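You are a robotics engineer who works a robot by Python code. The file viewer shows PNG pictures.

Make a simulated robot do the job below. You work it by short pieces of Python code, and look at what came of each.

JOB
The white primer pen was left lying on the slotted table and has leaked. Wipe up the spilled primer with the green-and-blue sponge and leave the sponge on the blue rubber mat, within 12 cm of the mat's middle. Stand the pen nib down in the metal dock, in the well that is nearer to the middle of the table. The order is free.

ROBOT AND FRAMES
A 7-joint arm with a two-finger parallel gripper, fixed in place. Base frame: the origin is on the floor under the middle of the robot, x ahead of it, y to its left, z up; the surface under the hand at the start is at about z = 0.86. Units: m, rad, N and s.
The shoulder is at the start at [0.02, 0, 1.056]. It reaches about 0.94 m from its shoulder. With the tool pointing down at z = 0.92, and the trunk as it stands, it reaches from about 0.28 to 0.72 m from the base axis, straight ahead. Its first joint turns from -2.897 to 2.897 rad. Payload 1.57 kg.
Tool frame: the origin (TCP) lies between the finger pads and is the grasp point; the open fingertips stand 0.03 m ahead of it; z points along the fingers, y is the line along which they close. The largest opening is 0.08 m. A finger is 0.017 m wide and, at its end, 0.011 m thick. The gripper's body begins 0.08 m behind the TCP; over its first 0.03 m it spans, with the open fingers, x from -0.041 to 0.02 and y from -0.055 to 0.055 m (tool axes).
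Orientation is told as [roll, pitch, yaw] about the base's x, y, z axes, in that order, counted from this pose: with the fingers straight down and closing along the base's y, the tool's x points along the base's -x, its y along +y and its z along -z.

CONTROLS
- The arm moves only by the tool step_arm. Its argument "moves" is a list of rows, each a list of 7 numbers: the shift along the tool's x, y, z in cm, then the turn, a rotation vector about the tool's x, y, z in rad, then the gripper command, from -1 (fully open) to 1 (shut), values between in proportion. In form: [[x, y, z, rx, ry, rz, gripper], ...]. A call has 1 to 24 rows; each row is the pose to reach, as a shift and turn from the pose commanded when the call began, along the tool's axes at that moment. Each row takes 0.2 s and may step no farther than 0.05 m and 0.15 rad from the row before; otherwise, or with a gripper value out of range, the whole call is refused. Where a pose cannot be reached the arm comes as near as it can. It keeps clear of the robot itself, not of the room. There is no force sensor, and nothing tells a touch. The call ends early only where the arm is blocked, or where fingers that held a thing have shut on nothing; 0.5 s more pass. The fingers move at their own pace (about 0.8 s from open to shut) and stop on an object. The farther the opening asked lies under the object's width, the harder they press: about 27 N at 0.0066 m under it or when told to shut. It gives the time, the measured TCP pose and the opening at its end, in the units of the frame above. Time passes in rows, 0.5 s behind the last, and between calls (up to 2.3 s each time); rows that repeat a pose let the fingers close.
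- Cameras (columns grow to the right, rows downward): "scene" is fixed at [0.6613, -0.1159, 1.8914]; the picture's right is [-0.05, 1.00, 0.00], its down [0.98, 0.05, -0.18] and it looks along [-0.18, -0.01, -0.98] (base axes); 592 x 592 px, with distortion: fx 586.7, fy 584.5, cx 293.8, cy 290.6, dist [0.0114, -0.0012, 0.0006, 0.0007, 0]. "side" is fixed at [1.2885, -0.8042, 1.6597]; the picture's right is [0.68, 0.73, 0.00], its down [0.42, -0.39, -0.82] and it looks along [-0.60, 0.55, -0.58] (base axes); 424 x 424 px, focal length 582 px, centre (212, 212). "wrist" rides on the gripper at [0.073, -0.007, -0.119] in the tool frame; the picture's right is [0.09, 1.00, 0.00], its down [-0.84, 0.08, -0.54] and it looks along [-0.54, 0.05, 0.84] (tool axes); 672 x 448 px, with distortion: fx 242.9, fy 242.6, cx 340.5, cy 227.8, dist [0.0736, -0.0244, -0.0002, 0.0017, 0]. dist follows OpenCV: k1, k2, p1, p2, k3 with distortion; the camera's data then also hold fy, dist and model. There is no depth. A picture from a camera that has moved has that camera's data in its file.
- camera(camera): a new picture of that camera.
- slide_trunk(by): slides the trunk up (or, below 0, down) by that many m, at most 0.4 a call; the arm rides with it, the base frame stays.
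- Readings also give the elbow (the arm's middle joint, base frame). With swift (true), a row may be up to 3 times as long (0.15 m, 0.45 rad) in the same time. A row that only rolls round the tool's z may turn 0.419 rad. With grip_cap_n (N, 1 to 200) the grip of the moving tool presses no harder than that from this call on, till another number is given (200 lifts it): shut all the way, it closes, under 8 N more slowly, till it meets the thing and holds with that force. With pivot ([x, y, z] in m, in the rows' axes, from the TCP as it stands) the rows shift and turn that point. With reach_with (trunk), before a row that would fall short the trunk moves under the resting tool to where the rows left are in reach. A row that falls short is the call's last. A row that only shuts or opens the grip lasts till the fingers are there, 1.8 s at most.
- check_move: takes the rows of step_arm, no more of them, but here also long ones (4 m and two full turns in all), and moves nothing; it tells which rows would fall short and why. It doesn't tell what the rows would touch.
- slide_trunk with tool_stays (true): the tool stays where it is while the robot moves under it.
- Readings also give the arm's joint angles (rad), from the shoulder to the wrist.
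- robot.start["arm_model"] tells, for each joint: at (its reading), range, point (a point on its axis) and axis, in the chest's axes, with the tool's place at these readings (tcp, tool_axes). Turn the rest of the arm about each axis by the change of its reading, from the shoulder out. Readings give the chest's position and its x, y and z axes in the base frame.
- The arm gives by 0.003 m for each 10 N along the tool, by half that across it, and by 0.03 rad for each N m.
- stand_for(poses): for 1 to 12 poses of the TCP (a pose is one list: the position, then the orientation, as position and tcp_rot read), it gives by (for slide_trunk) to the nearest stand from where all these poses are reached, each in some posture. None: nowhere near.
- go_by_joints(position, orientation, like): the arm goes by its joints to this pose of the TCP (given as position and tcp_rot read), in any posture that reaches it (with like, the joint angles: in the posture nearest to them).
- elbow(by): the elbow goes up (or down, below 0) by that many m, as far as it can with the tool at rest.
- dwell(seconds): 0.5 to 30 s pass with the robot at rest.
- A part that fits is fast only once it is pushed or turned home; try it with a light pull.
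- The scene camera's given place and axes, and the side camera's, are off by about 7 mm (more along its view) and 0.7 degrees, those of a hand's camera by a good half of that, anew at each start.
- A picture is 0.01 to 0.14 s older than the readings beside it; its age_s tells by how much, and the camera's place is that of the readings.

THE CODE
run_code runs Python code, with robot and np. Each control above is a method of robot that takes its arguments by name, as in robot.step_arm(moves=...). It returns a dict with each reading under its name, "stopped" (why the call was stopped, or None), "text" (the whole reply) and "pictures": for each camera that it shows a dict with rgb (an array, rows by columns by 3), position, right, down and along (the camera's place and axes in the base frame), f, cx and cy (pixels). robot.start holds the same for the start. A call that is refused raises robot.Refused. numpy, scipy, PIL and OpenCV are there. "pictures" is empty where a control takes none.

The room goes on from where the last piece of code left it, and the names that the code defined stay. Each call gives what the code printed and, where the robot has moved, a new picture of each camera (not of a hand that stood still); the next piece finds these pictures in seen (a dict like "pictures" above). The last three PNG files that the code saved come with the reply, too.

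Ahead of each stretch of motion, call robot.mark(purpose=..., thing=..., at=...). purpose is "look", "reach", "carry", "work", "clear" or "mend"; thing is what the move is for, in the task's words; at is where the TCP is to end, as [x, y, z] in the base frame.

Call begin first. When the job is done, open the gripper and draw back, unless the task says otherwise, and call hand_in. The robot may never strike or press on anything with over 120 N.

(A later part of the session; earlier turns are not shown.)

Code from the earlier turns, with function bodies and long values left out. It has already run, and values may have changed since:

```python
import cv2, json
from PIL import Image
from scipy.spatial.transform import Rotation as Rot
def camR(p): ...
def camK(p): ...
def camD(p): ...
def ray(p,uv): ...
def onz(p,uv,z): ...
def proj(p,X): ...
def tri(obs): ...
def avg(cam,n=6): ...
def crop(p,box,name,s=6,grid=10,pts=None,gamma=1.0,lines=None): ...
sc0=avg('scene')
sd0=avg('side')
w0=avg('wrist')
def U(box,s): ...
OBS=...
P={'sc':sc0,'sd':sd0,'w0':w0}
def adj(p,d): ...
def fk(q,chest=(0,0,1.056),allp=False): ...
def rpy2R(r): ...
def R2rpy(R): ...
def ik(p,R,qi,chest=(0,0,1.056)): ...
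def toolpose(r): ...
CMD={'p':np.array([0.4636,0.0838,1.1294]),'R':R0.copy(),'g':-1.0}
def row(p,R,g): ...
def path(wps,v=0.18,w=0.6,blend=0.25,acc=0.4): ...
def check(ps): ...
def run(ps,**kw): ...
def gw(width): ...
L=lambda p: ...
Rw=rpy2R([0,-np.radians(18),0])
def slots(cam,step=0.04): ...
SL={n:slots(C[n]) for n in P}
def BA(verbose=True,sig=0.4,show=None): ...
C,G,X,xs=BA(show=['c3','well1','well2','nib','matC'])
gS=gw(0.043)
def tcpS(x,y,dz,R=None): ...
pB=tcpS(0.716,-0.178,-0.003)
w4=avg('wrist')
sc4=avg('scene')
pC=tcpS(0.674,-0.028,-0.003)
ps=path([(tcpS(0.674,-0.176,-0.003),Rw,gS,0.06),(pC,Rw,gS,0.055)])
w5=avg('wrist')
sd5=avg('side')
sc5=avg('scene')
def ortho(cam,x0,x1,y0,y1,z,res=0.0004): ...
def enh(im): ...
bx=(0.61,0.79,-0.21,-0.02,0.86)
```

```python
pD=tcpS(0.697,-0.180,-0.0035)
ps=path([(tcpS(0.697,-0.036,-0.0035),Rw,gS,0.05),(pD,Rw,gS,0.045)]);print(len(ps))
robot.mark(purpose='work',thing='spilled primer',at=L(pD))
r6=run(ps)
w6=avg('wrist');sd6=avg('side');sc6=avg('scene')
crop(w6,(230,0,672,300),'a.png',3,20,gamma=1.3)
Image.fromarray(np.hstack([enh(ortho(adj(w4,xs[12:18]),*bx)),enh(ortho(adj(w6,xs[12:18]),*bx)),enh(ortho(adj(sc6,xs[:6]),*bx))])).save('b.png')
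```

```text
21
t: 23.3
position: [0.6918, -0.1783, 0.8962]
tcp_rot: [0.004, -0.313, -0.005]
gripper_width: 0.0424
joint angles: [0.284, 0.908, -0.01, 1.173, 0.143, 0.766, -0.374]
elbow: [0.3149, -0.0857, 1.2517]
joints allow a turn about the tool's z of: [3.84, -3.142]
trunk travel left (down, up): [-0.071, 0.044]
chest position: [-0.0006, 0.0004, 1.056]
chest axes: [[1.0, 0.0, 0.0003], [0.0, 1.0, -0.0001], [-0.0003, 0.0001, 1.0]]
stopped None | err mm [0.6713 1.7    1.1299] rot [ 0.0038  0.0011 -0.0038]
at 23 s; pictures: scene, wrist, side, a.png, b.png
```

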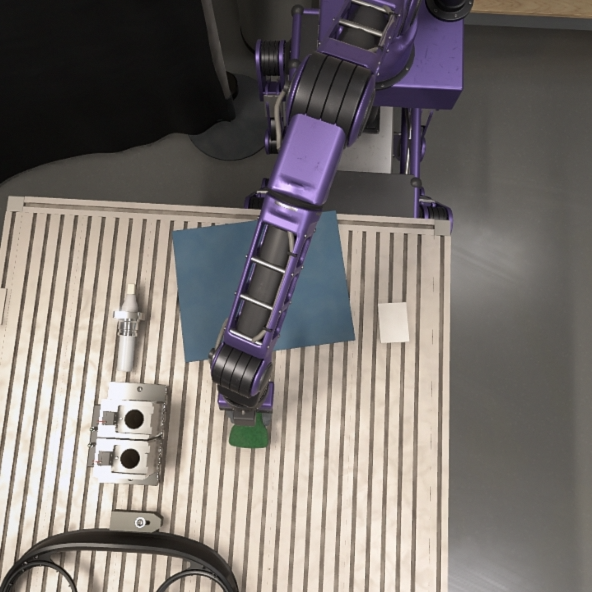

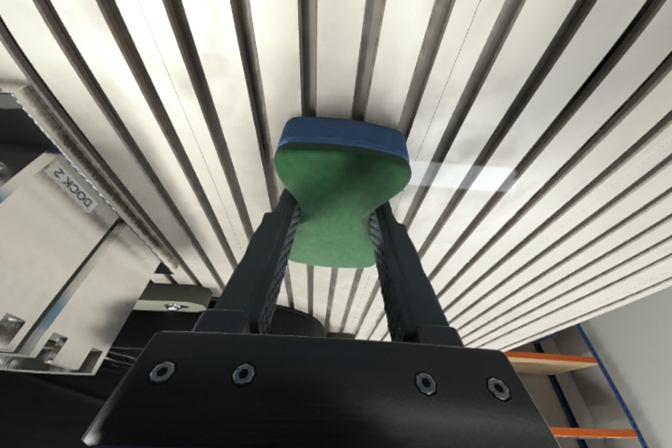

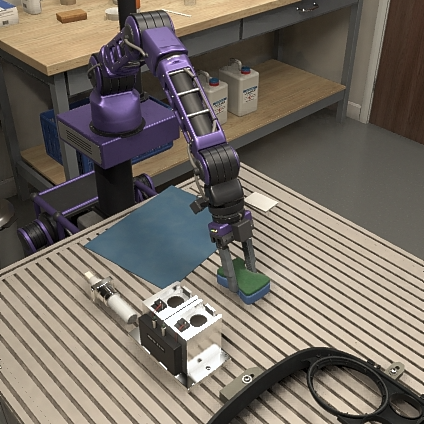

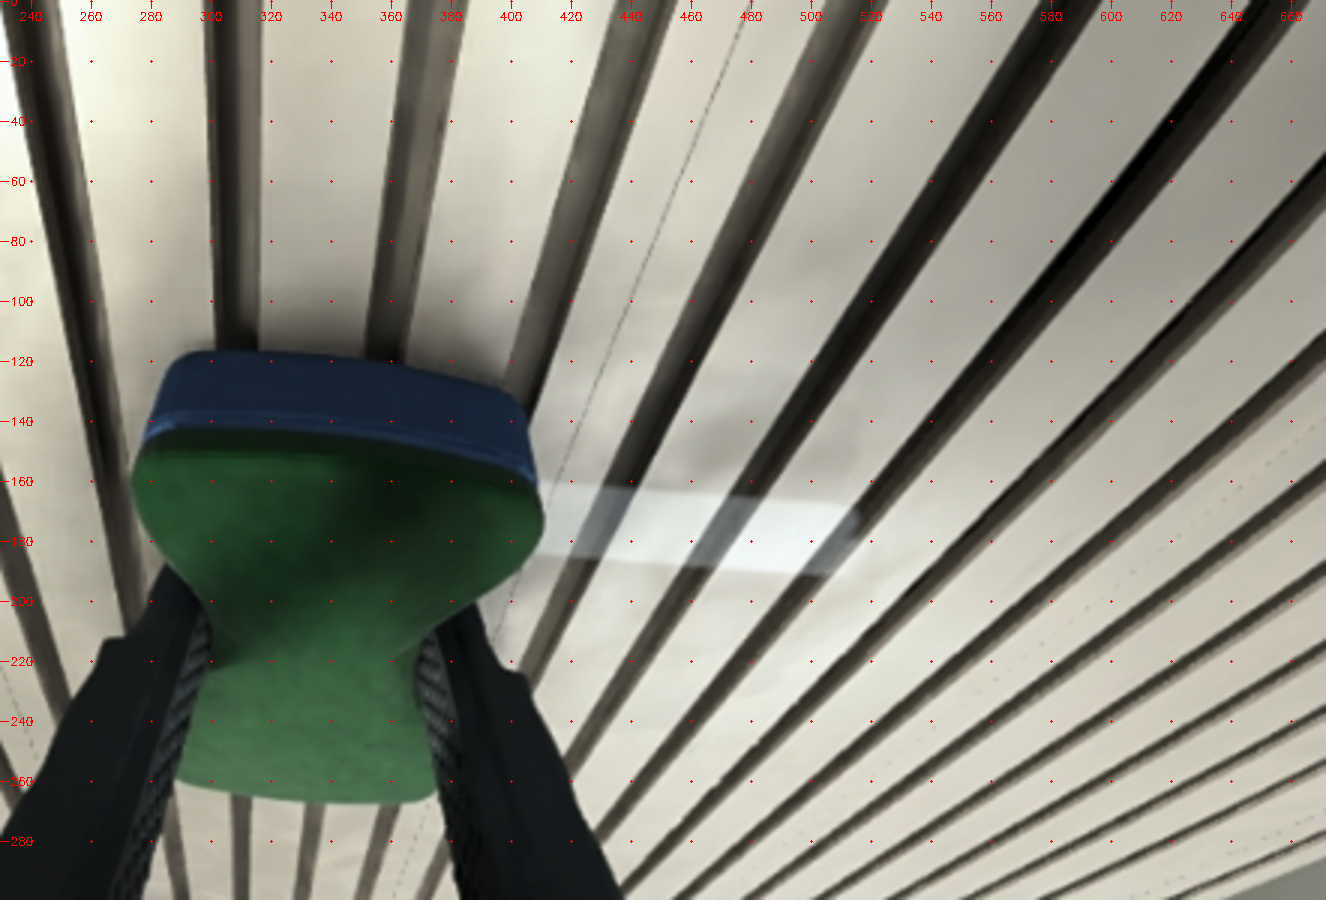

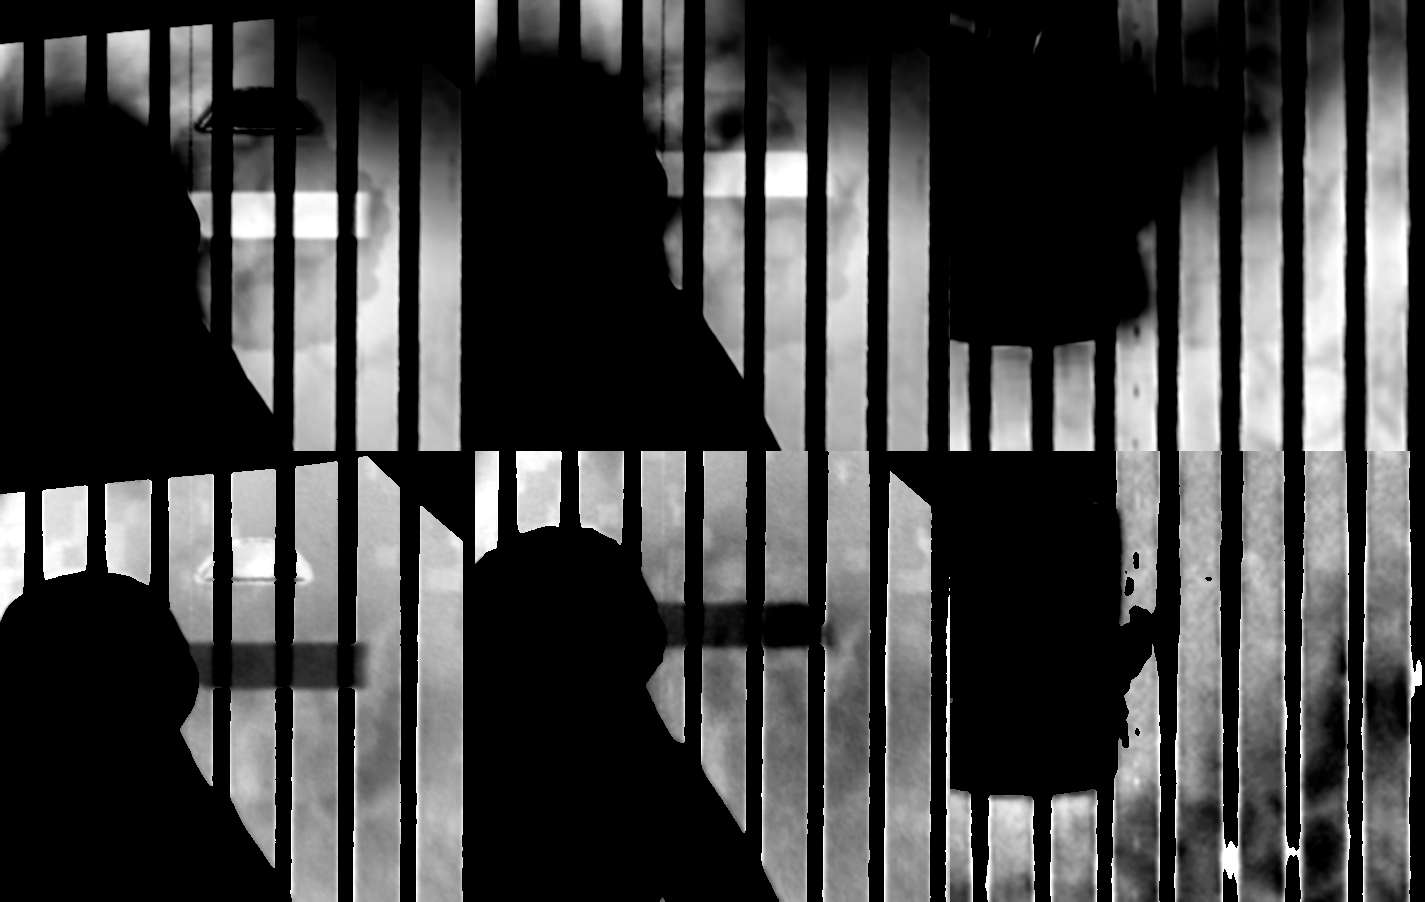

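```python
matc=np.mean([X[k] for k in['matA','matB','matC','matD']],0);print(matc)
pM=tcpS(0.470,-0.176,0.0015)
ps=path([(tcpS(0.690,-0.180,0.035),Rw,gS,0.09),(tcpS(0.474,-0.176,0.035),Rw,gS,0.17),(pM,Rw,gS,0.06)]);print(len(ps),check(ps))
robot.mark(purpose='carry',thing='green-and-blue sponge to the blue rubber mat',at=L(pM))
r7=run(ps)
w7=avg('wrist');sd7=avg('side');sc7=avg('scene')
crop(sc7,(215,360,365,480),'a.png',7,10,gamma=1.5)
Image.fromarray(np.hstack([enh(ortho(adj(sc5,xs[:6]),*bx)),enh(ortho(adj(sc7,xs[:6]),*bx)),enh(ortho(adj(sd7,xs[6:12]),*bx))])).save('b.png')
```

```text
[ 0.463  -0.1751  0.862 ]
14 every row is in reach
t: 26.5
position: [0.4637, -0.1747, 0.9002]
tcp_rot: [0.001, -0.318, -0.003]
gripper_width: 0.0424
joint angles: [0.524, 0.405, 0.101, 2.096, 0.255, 0.367, -0.656]
elbow: [0.1741, -0.0838, 1.3714]
joints allow a turn about the tool's z of: [4.363, -3.491]
trunk travel left (down, up): [-0.071, 0.044]
chest position: [-0.0005, 0.0004, 1.056]
chest axes: [[1.0, 0.0, 0.0001], [0.0, 1.0, -0.0001], [-0.0001, 0.0001, 1.0]]
stopped None | err mm [-0.4287  1.3     0.1299] rot [ 0.0009 -0.0038 -0.0027]
at 27 s; pictures: scene, wrist, side, a.png, b.png
```

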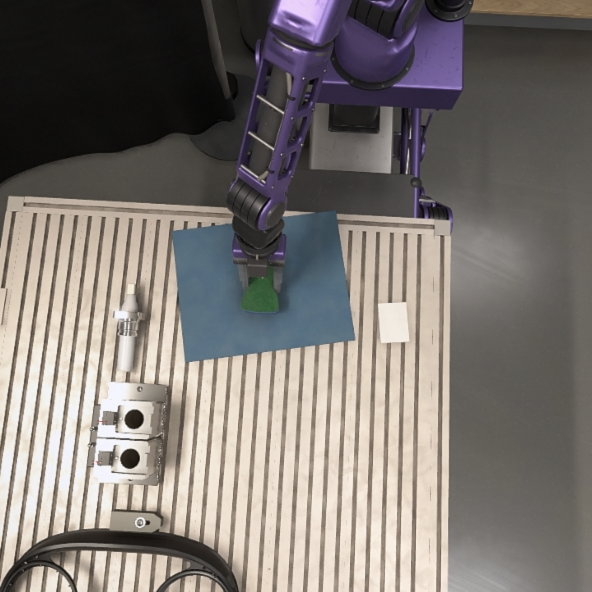

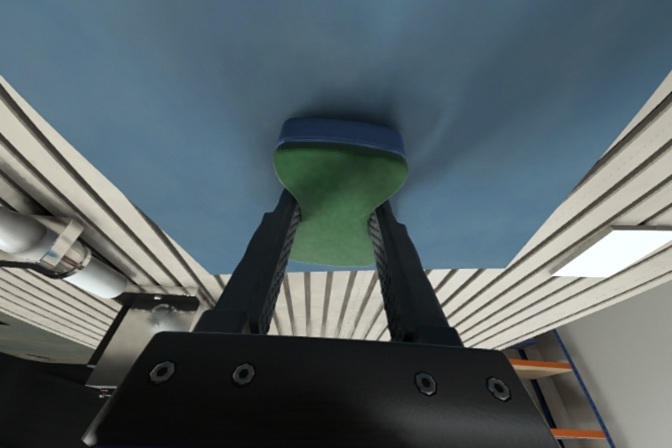

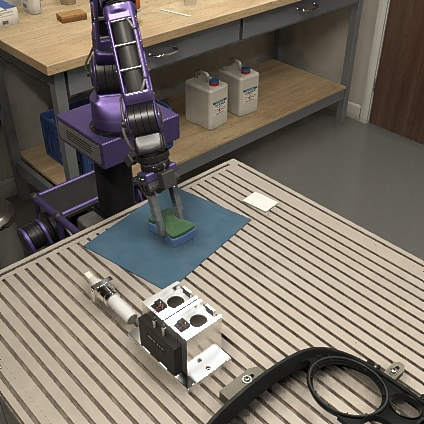

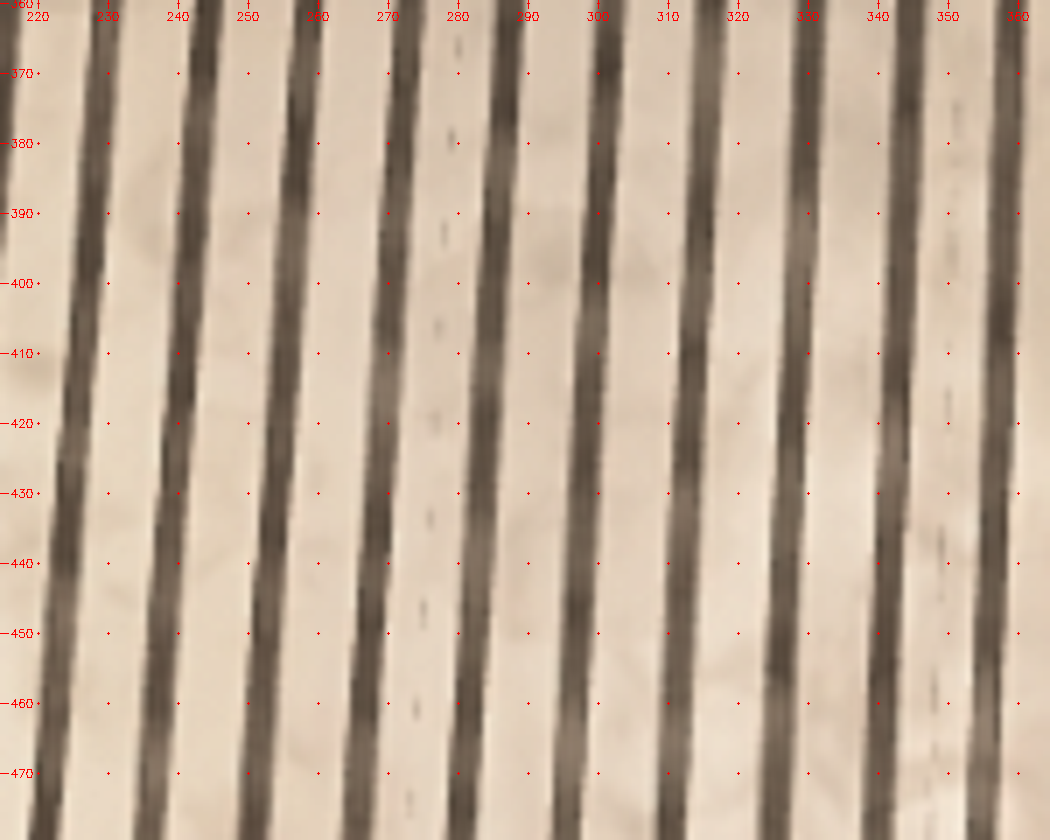

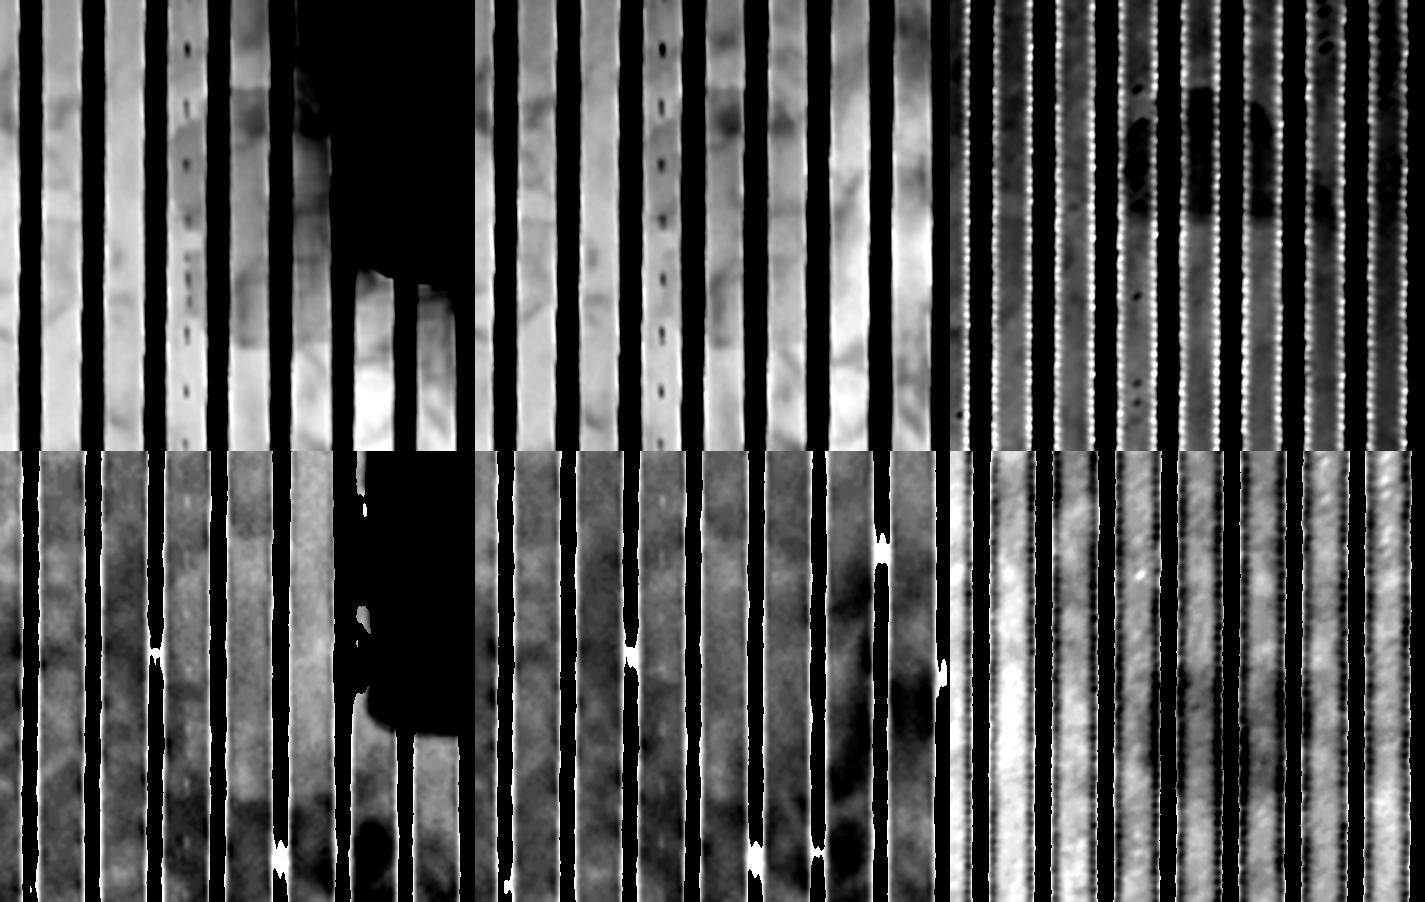

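```python
def prof(cam,d,y=-0.110):
    o=ortho(adj(cam,d),0.62,0.78,y-0.004,y+0.004,0.86,0.001).astype(float);return o.mean(1)
for nm,cam in [('0',sc0),('5',sc5),('7',sc7)]:
    pr_=prof(cam,xs[:6]);print(nm,'near edge',pr_[27:32].mean(0)/pr_[16:21].mean(0),'far edge',pr_[117:123].mean(0)/pr_[131:137].mean(0))
crop(w7,(0,190,210,410),'a.png',6,20,gamma=0.7)
crop(sd0,(75,260,150,335),'b.png',14,10,gamma=1)
crop(w0,(0,120,60,220),'c.png',10,10,gamma=1)
```

```text
0 near edge [0.8263 0.8191 0.7828] far edge [0.823  0.8072 0.7648]
5 near edge [0.9643 0.9573 0.951 ] far edge [0.9602 0.9474 0.9349]
7 near edge [0.9765 0.9712 0.9668] far edge [0.9792 0.9695 0.9605]
at 27 s; pictures: a.png, b.png, c.png
```

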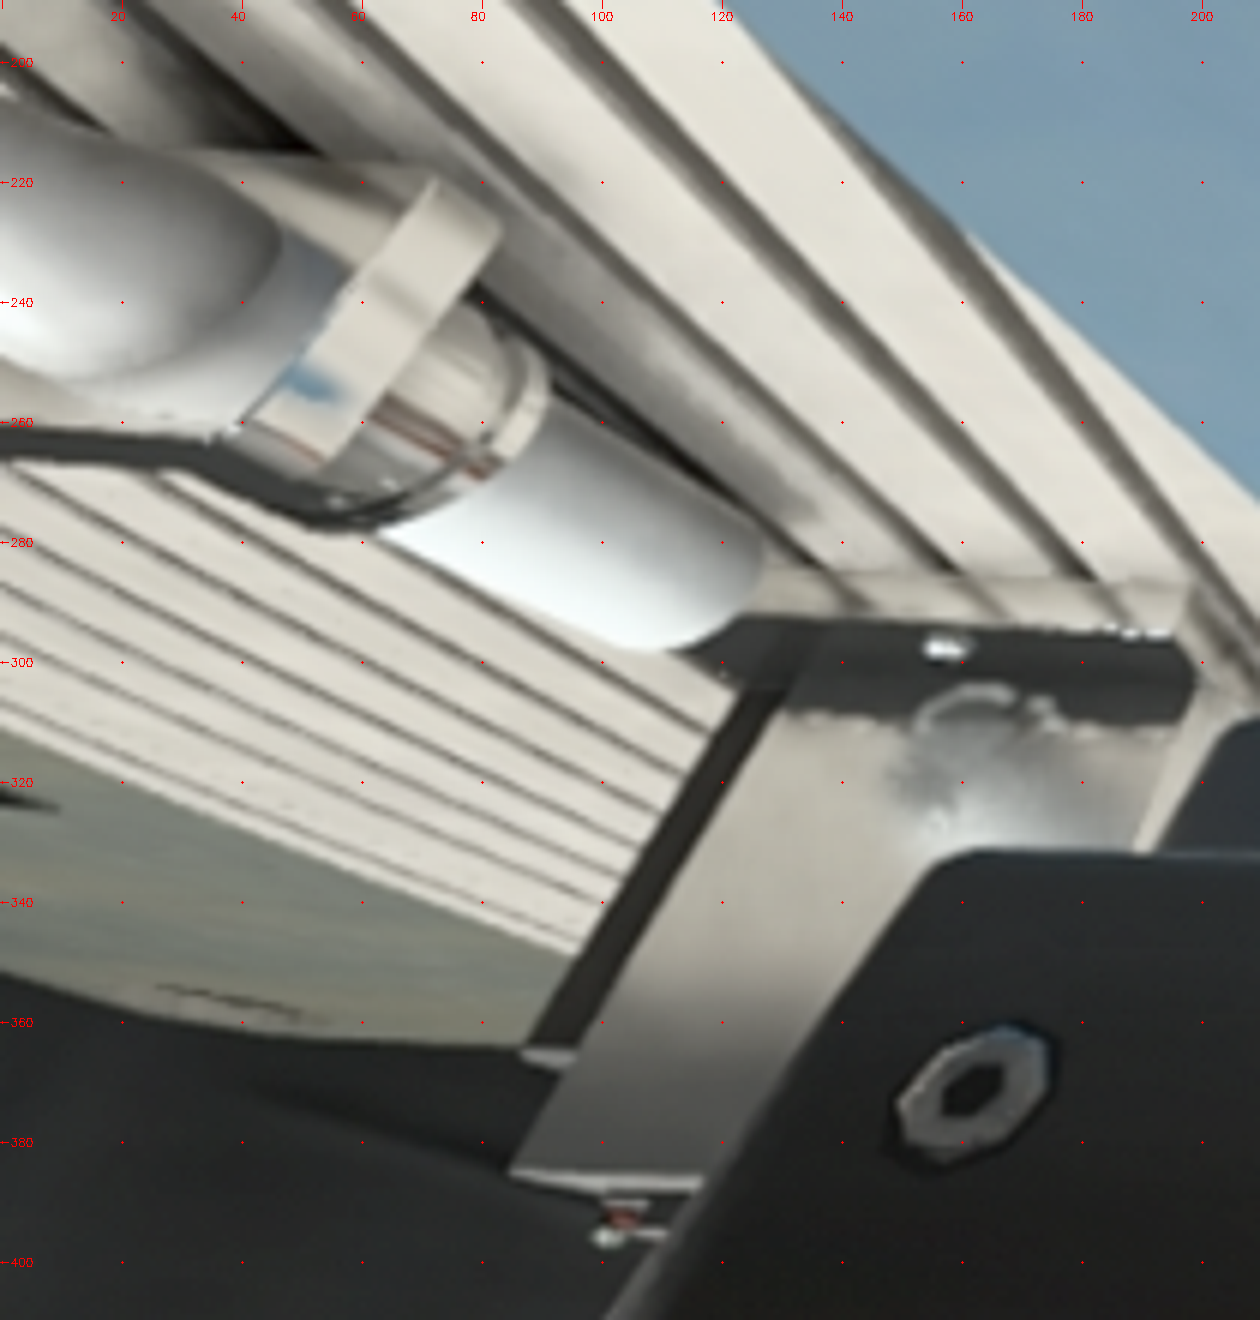

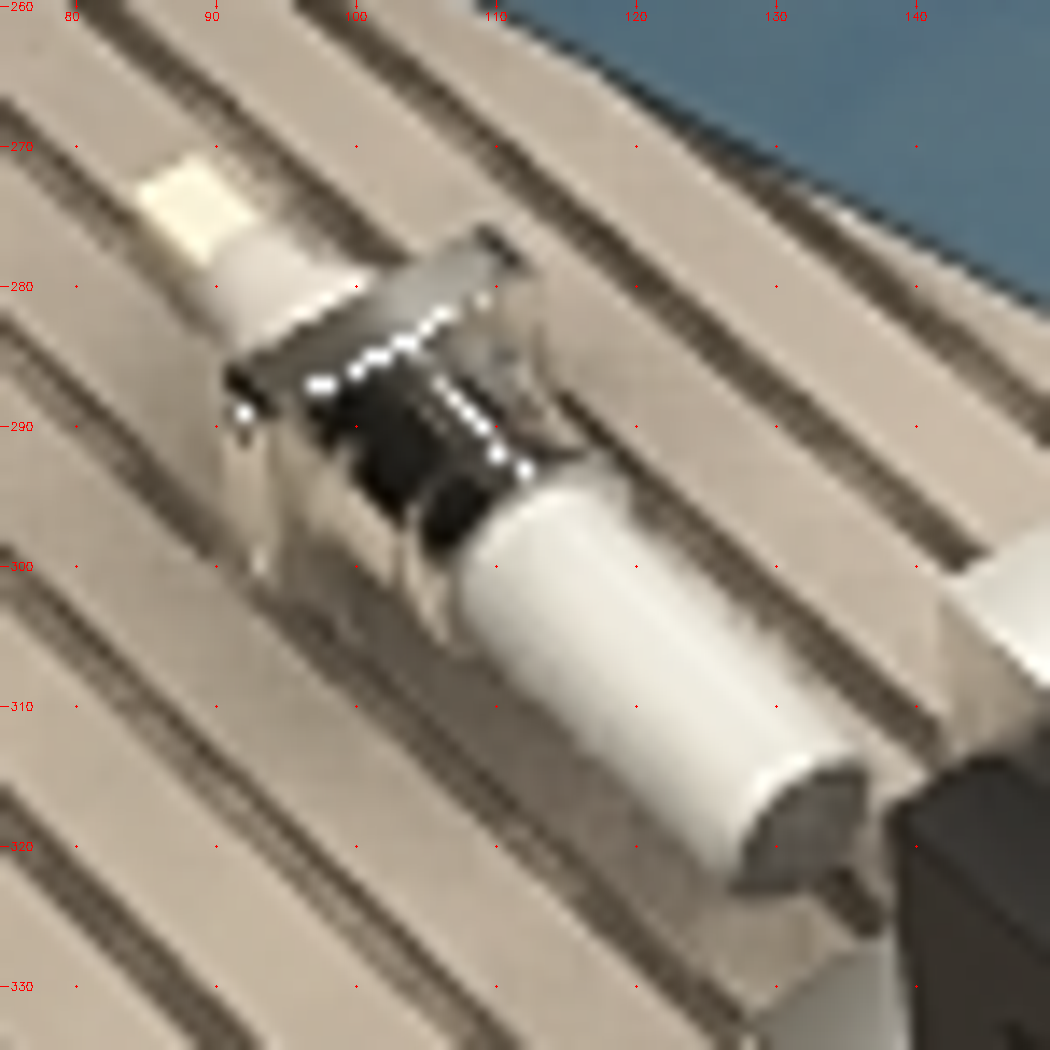

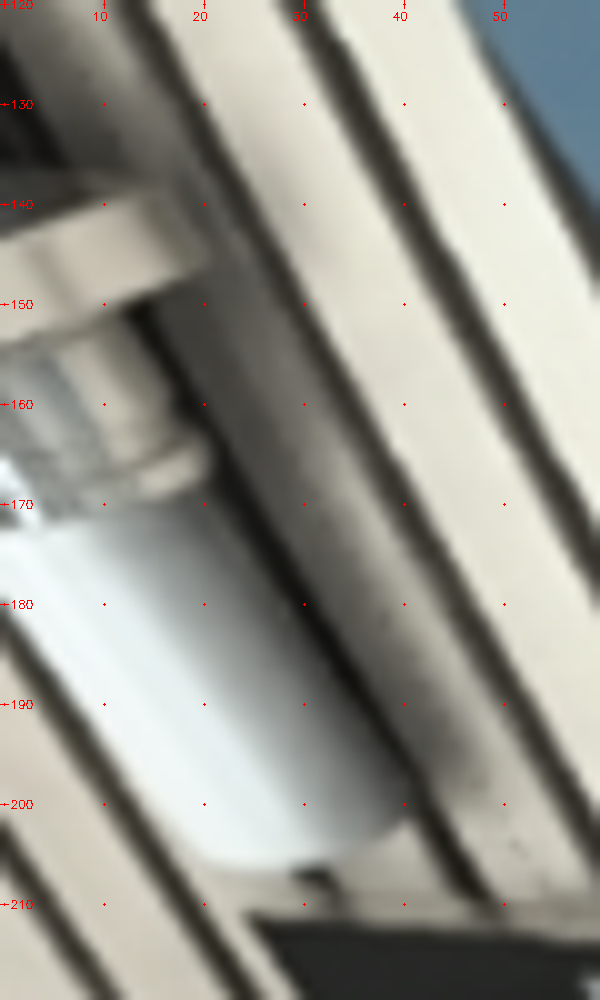

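```python
for n,w_ in [('w5',w5),('w6',w6),('w7',w7)]:
    P[n]=w_;C[n]=adj(w_,xs[12:18]);SL[n]=slots(C[n],0.025)
OBS['matC']['w7']=(506,267.8);OBS['matD']['w7']=(212,274.3);OBS['c4']['w7']=(553,275.2);OBS['c3']['w7']=(606,277.7);OBS['c1']['w7']=(613,230.5)
C,G,X,xs=BA(show=['c1','c3','c4','well1','well2','nib','matC','matD'])
rear=tri([(C['sc'],np.array((124,370.3))),(C['sd'],np.array((131.8,318.7)))]);print('rear',rear)
nb=tri([(C['sc'],np.array((130.9,283.2))),(C['sd'],np.array((86.4,272.6)))]);print('nib',nb)
for nm,o in {'colTL':[('sc',(137.5,311.7)),('sd',(108.3,276)),('w7',(35,263))],'colTLr':[('sc',(137,318.5)),('sd',(111,279)),('w7',(47,270.3))],'colTR':[('sc',(114.5,310.5)),('sd',(91.5,285.5))],'colSB':[('w7',(72,219.5)),('w0',(11.5,139))],'colSBr':[('w7',(83.3,228)),('w0',(17,147))]}.items():
    print(nm,*tri([(C[n],np.array(u)) for n,u in o]))
def penframe(yaw,tilt,roll=0): return Rot.from_euler('xyz',[roll,tilt,yaw]).as_matrix()  # x: nib -> rear
PM=dict(a=0.0215,b=0.0215,ch=0.002,t=0.012,r=0.0138,Lr=0.103,Ln=0.050)
def penlines(o,Rp,m=None):
    m=m or PM;a_,b_,c_=m['a'],m['b'],m['ch'];th=np.linspace(0,2*np.pi,33)
    sq=np.array([(a_,b_-c_),(a_-c_,b_),(-a_+c_,b_),(-a_,b_-c_),(-a_,-b_+c_),(-a_+c_,-b_),(a_-c_,-b_),(a_,-b_+c_),(a_,b_-c_)])
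    Ls=[np.c_[np.full(9,s_),sq] for s_ in(0,m['t'])]
    for s_,r_ in[(m['Lr'],m['r']),(0.043,m['r']),(-0.032,0.008)]: Ls.append(np.c_[np.full(33,s_),r_*np.cos(th),r_*np.sin(th)])
    Ls.append(np.array([(-0.032,.0062,0),(-m['Ln'],.0062,0),(-m['Ln'],-.0062,0),(-0.032,-.0062,0)]))
    return [l@Rp.T+o for l in Ls]
ax=rear[0]-nb[0];print(np.linalg.norm(ax));ax/=np.linalg.norm(ax);yawp,tiltp=np.arctan2(ax[1],ax[0]),-np.arcsin(ax[2]);print(np.degrees([yawp,tiltp]))
po=nb[0]+0.05*ax;Rp=penframe(yawp,tiltp);print(po)
crop(w7,(0,190,210,330),'a.png',6,20,gamma=0.7,lines=[proj(C['w7'],l) for l in penlines(po,Rp)])
crop(sd0,(75,260,150,335),'b.png',12,10,lines=[proj(C['sd'],l) for l in penlines(po,Rp)])
crop(sc0,(100,275,160,380),'c.png',10,10,lines=[proj(C['sc'],l) for l in penlines(po,Rp)])
```

```text
cost 23.09505216167877
[[ 0.0037 -0.0021  0.003  -0.0027  0.0044 -0.0017]
 [-0.0031 -0.0022  0.0003 -0.0098 -0.0008 -0.0029]
 [ 0.0022 -0.0014  0.0037 -0.0019  0.007  -0.0037]
 [-0.0003 -0.0001  0.0003  0.0002  0.0002 -0.0005]
 [-0.0004  0.0001  0.0004 -0.0004 -0.0008 -0.0001]
 [ 0.      0.0001 -0.0001 -0.     -0.0007 -0.0007]
 [-0.      0.0002 -0.0002 -0.0008  0.001   0.001 ]
 [ 0.     -0.0002 -0.0005  0.0007  0.0003 -0.0001]]
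sd he [0.0004 0.0005 0.0012 0.0012 0.0017 0.0015]
{'card': 0.8651, 'mat': 0.8623, 'table': 0.8597} [0.0011 0.0012 0.0011]
tb [ 2.7378 24.9869 -1.6647 41.097 ] ft [ 0.4188 -0.26    0.1046  0.2163  0.1806 -0.3407  0.1277  0.1066]
matC [ 0.5531 -0.0059  0.8623] [0.0009 0.0006 0.0012] {'sc': (0.2, -0.0), 'sd': (0.3, -0.5), 'w0': (-0.1, -0.1), 'w7': (-0.5, -0.2)}
matD [ 0.609  -0.2992  0.8623] [0.0013 0.0008 0.0012] {'sc': (-0.1, -0.2), 'w0': (0.3, 0.1), 'w7': (-0.5, -0.0)}
c1 [0.4869 0.0308 0.8651] [0.0008 0.0006 0.0011] {'sc': (-0.2, 0.2), 'sd': (0.0, 0.0), 'w0': (-0.0, 0.2), 'w7': (0.3, -0.4)}
c3 [0.5517 0.0874 0.8651] [0.0008 0.0006 0.0011] {'sc': (-0.2, 0.2), 'sd': (-0.1, -0.1), 'w0': (-0.4, -0.0), 'w1': (-0.3, 0.0), 'w7': (0.8, -0.5)}
c4 [0.5561 0.0389 0.8651] [0.0009 0.0006 0.0011] {'sc': (0.2, -0.3), 'sd': (0.3, -0.3), 'w0': (0.1, -0.2), 'w7': (-1.2, 0.2)}
well1 [ 0.7061 -0.3573  0.9432] [0.0014 0.0009 0.0015] {'sc': (0.0, 0.0), 'sd': (-0.0, -0.0)}
well2 [ 0.7662 -0.3574  0.9431] [0.0015 0.001  0.0015] {'sc': (0.1, 0.1), 'sd': (-0.1, -0.0)}
nib [ 0.4796 -0.4004  0.8883] [0.0015 0.0011 0.0017] {'sc': (0.0, 0.0), 'sd': (-0.0, -0.0)}
rear (array([ 0.6295, -0.4008,  0.8724]), [array([0.1, 0.1]), array([-0.1, -0. ])])
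nib (array([ 0.4796, -0.4006,  0.8872]), [array([0.1, 0.2]), array([-0.2, -0. ])])
colTL [ 0.5307 -0.3808  0.9002] [array([-0. ,  0.2]), array([ 0.3, -0.1]), array([-1.4, -0.5])]
colTLr [ 0.5417 -0.3812  0.8999] [array([-0.4, -0.2]), array([ 0.7, -0. ]), array([-1. , -0.5])]
colTR [ 0.5305 -0.42    0.8996] [array([0.1, 0.1]), array([-0.1, -0. ])]
colSB [ 0.5296 -0.3823  0.8623] [array([-3.2,  0.7]), array([1.9, 0.2])]
colSBr [ 0.5414 -0.3821  0.8614] [array([-2.6,  0.7]), array([1.6, 0.1])]
0.15061592335846924
[-0.0653  5.645 ]
[ 0.5294 -0.4007  0.8823]
at 27 s; pictures: a.png, b.png, c.png
```

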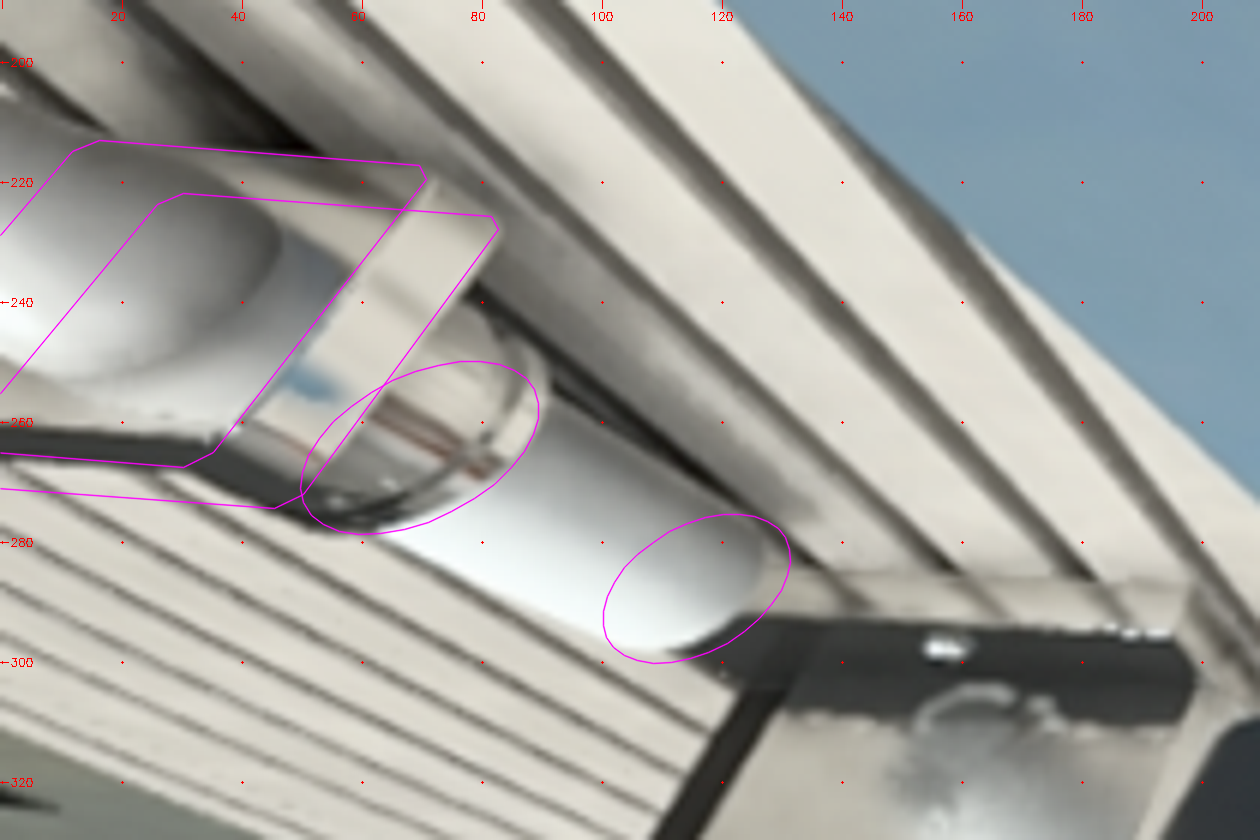

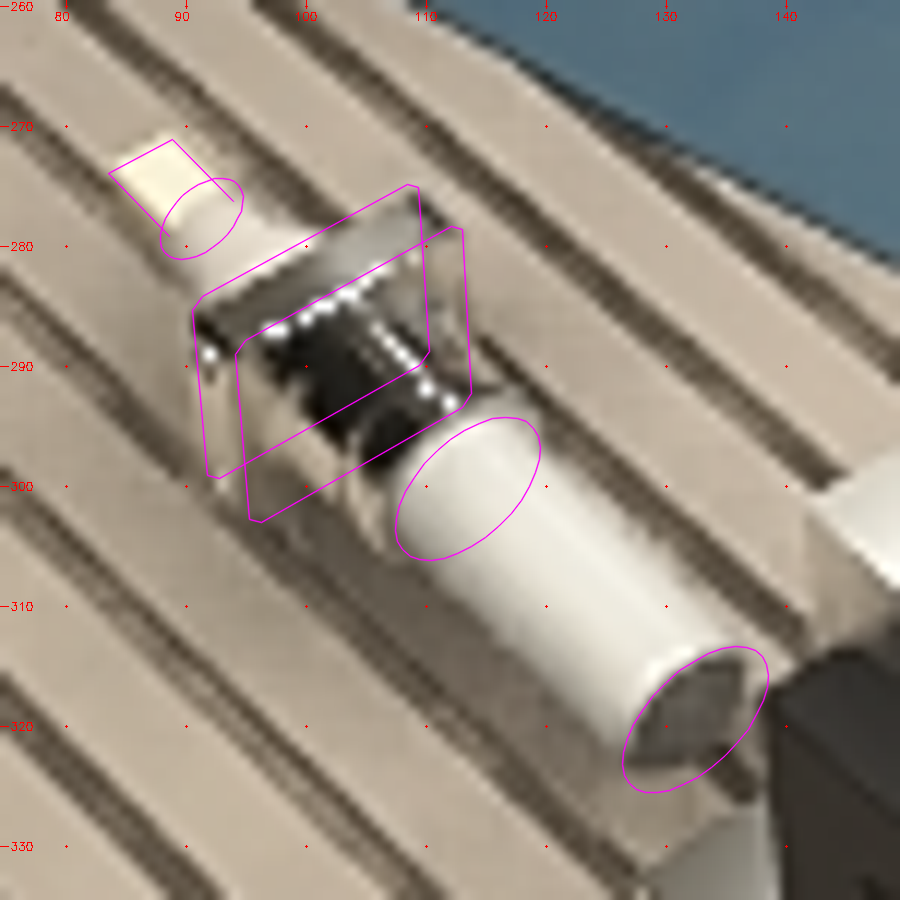

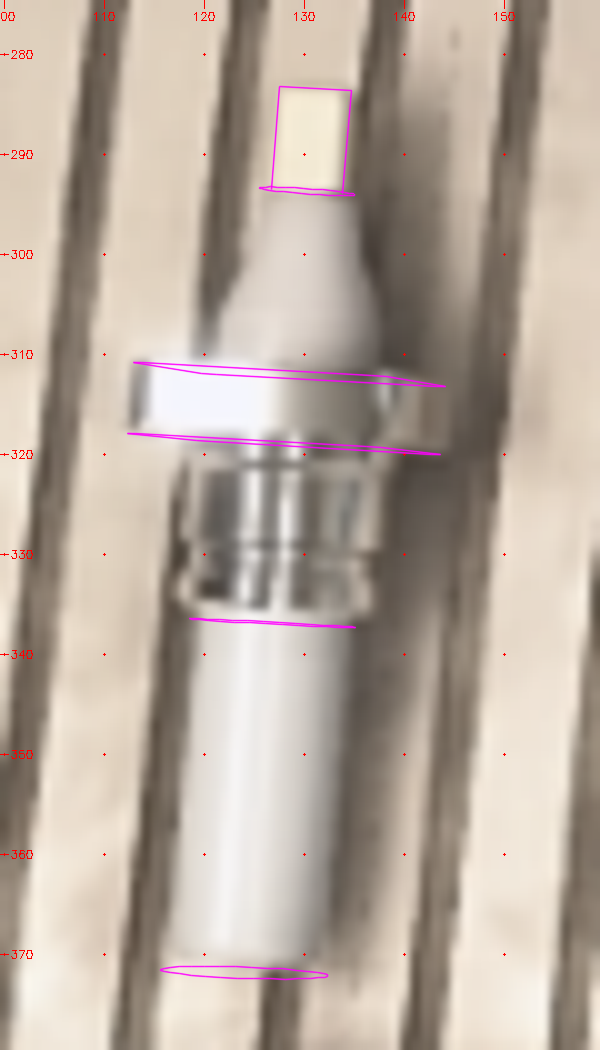

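```python
pU=pM-0.055*Rw[:,2]
Rpre=rpy2R([0,-np.radians(12),0]);ppre=np.array([0.580,-0.4007,1.0])
old=CMD['g'];CMD['g']=-1
ps=path([(pU,Rw,-1,0.10),(np.array([0.47,-0.215,0.99]),Rw,-1,0.17),(ppre,Rpre,-1)]);CMD['g']=old
ps=[(pM,Rw,-1)]+ps
print(len(ps),check(ps))
robot.mark(purpose='clear',thing='green-and-blue sponge',at=L(pM))
r8=run(ps[:1])
robot.mark(purpose='reach',thing='white primer pen',at=[0.583,-0.4007,0.894])
r8=run(ps[1:])
w8=avg('wrist');sd8=avg('side');sc8=avg('scene')
C['w8']=adj(w8,xs[12:18])
crop(w8,(280,50,400,260),'a.png',6,10,lines=[proj(C['w8'],l) for l in penlines(po,Rp)])
crop(w8,(290,215,430,345),'b.png',9,10,pts=proj(C['w8'],[X['well1'],X['well2'],X['screw1']]))
```

```text
14 every row is in reach
t: 27.3
position: [0.4636, -0.1757, 0.8989]
tcp_rot: [-0.002, -0.314, -0.004]
gripper_width: 0.0797
joint angles: [0.524, 0.407, 0.101, 2.098, 0.255, 0.363, -0.658]
elbow: [0.1755, -0.0847, 1.372]
joints allow a turn about the tool's z of: [4.363, -3.491]
trunk travel left (down, up): [-0.071, 0.044]
chest position: [-0.0004, 0.0003, 1.0559]
chest axes: [[1.0, 0.0, 0.0], [0.0, 1.0, 0.0], [0.0, 0.0, 1.0]]
stopped None | err mm [-0.5287  0.3    -1.1701] rot [-0.0019  0.0002 -0.0046]
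t: 30.5
position: [0.5769, -0.399, 0.9984]
tcp_rot: [0.004, -0.21, -0.002]
gripper_width: 0.0797
joint angles: [0.663, 0.871, -0.003, 0.922, 0.147, 1.187, -0.707]
elbow: [0.2573, -0.183, 1.2612]
joints allow a turn about the tool's z of: [4.014, -2.443]
trunk travel left (down, up): [-0.071, 0.044]
chest position: [-0.0005, 0.0004, 1.0559]
chest axes: [[1.0, 0.0, 0.0001], [0.0, 1.0, -0.0001], [-0.0001, 0.0001, 1.0]]
stopped None | err mm [-3.1  1.7 -1.6] rot [ 0.0039 -0.0006 -0.0012]
at 30 s; pictures: scene, wrist, side, a.png, b.png
```

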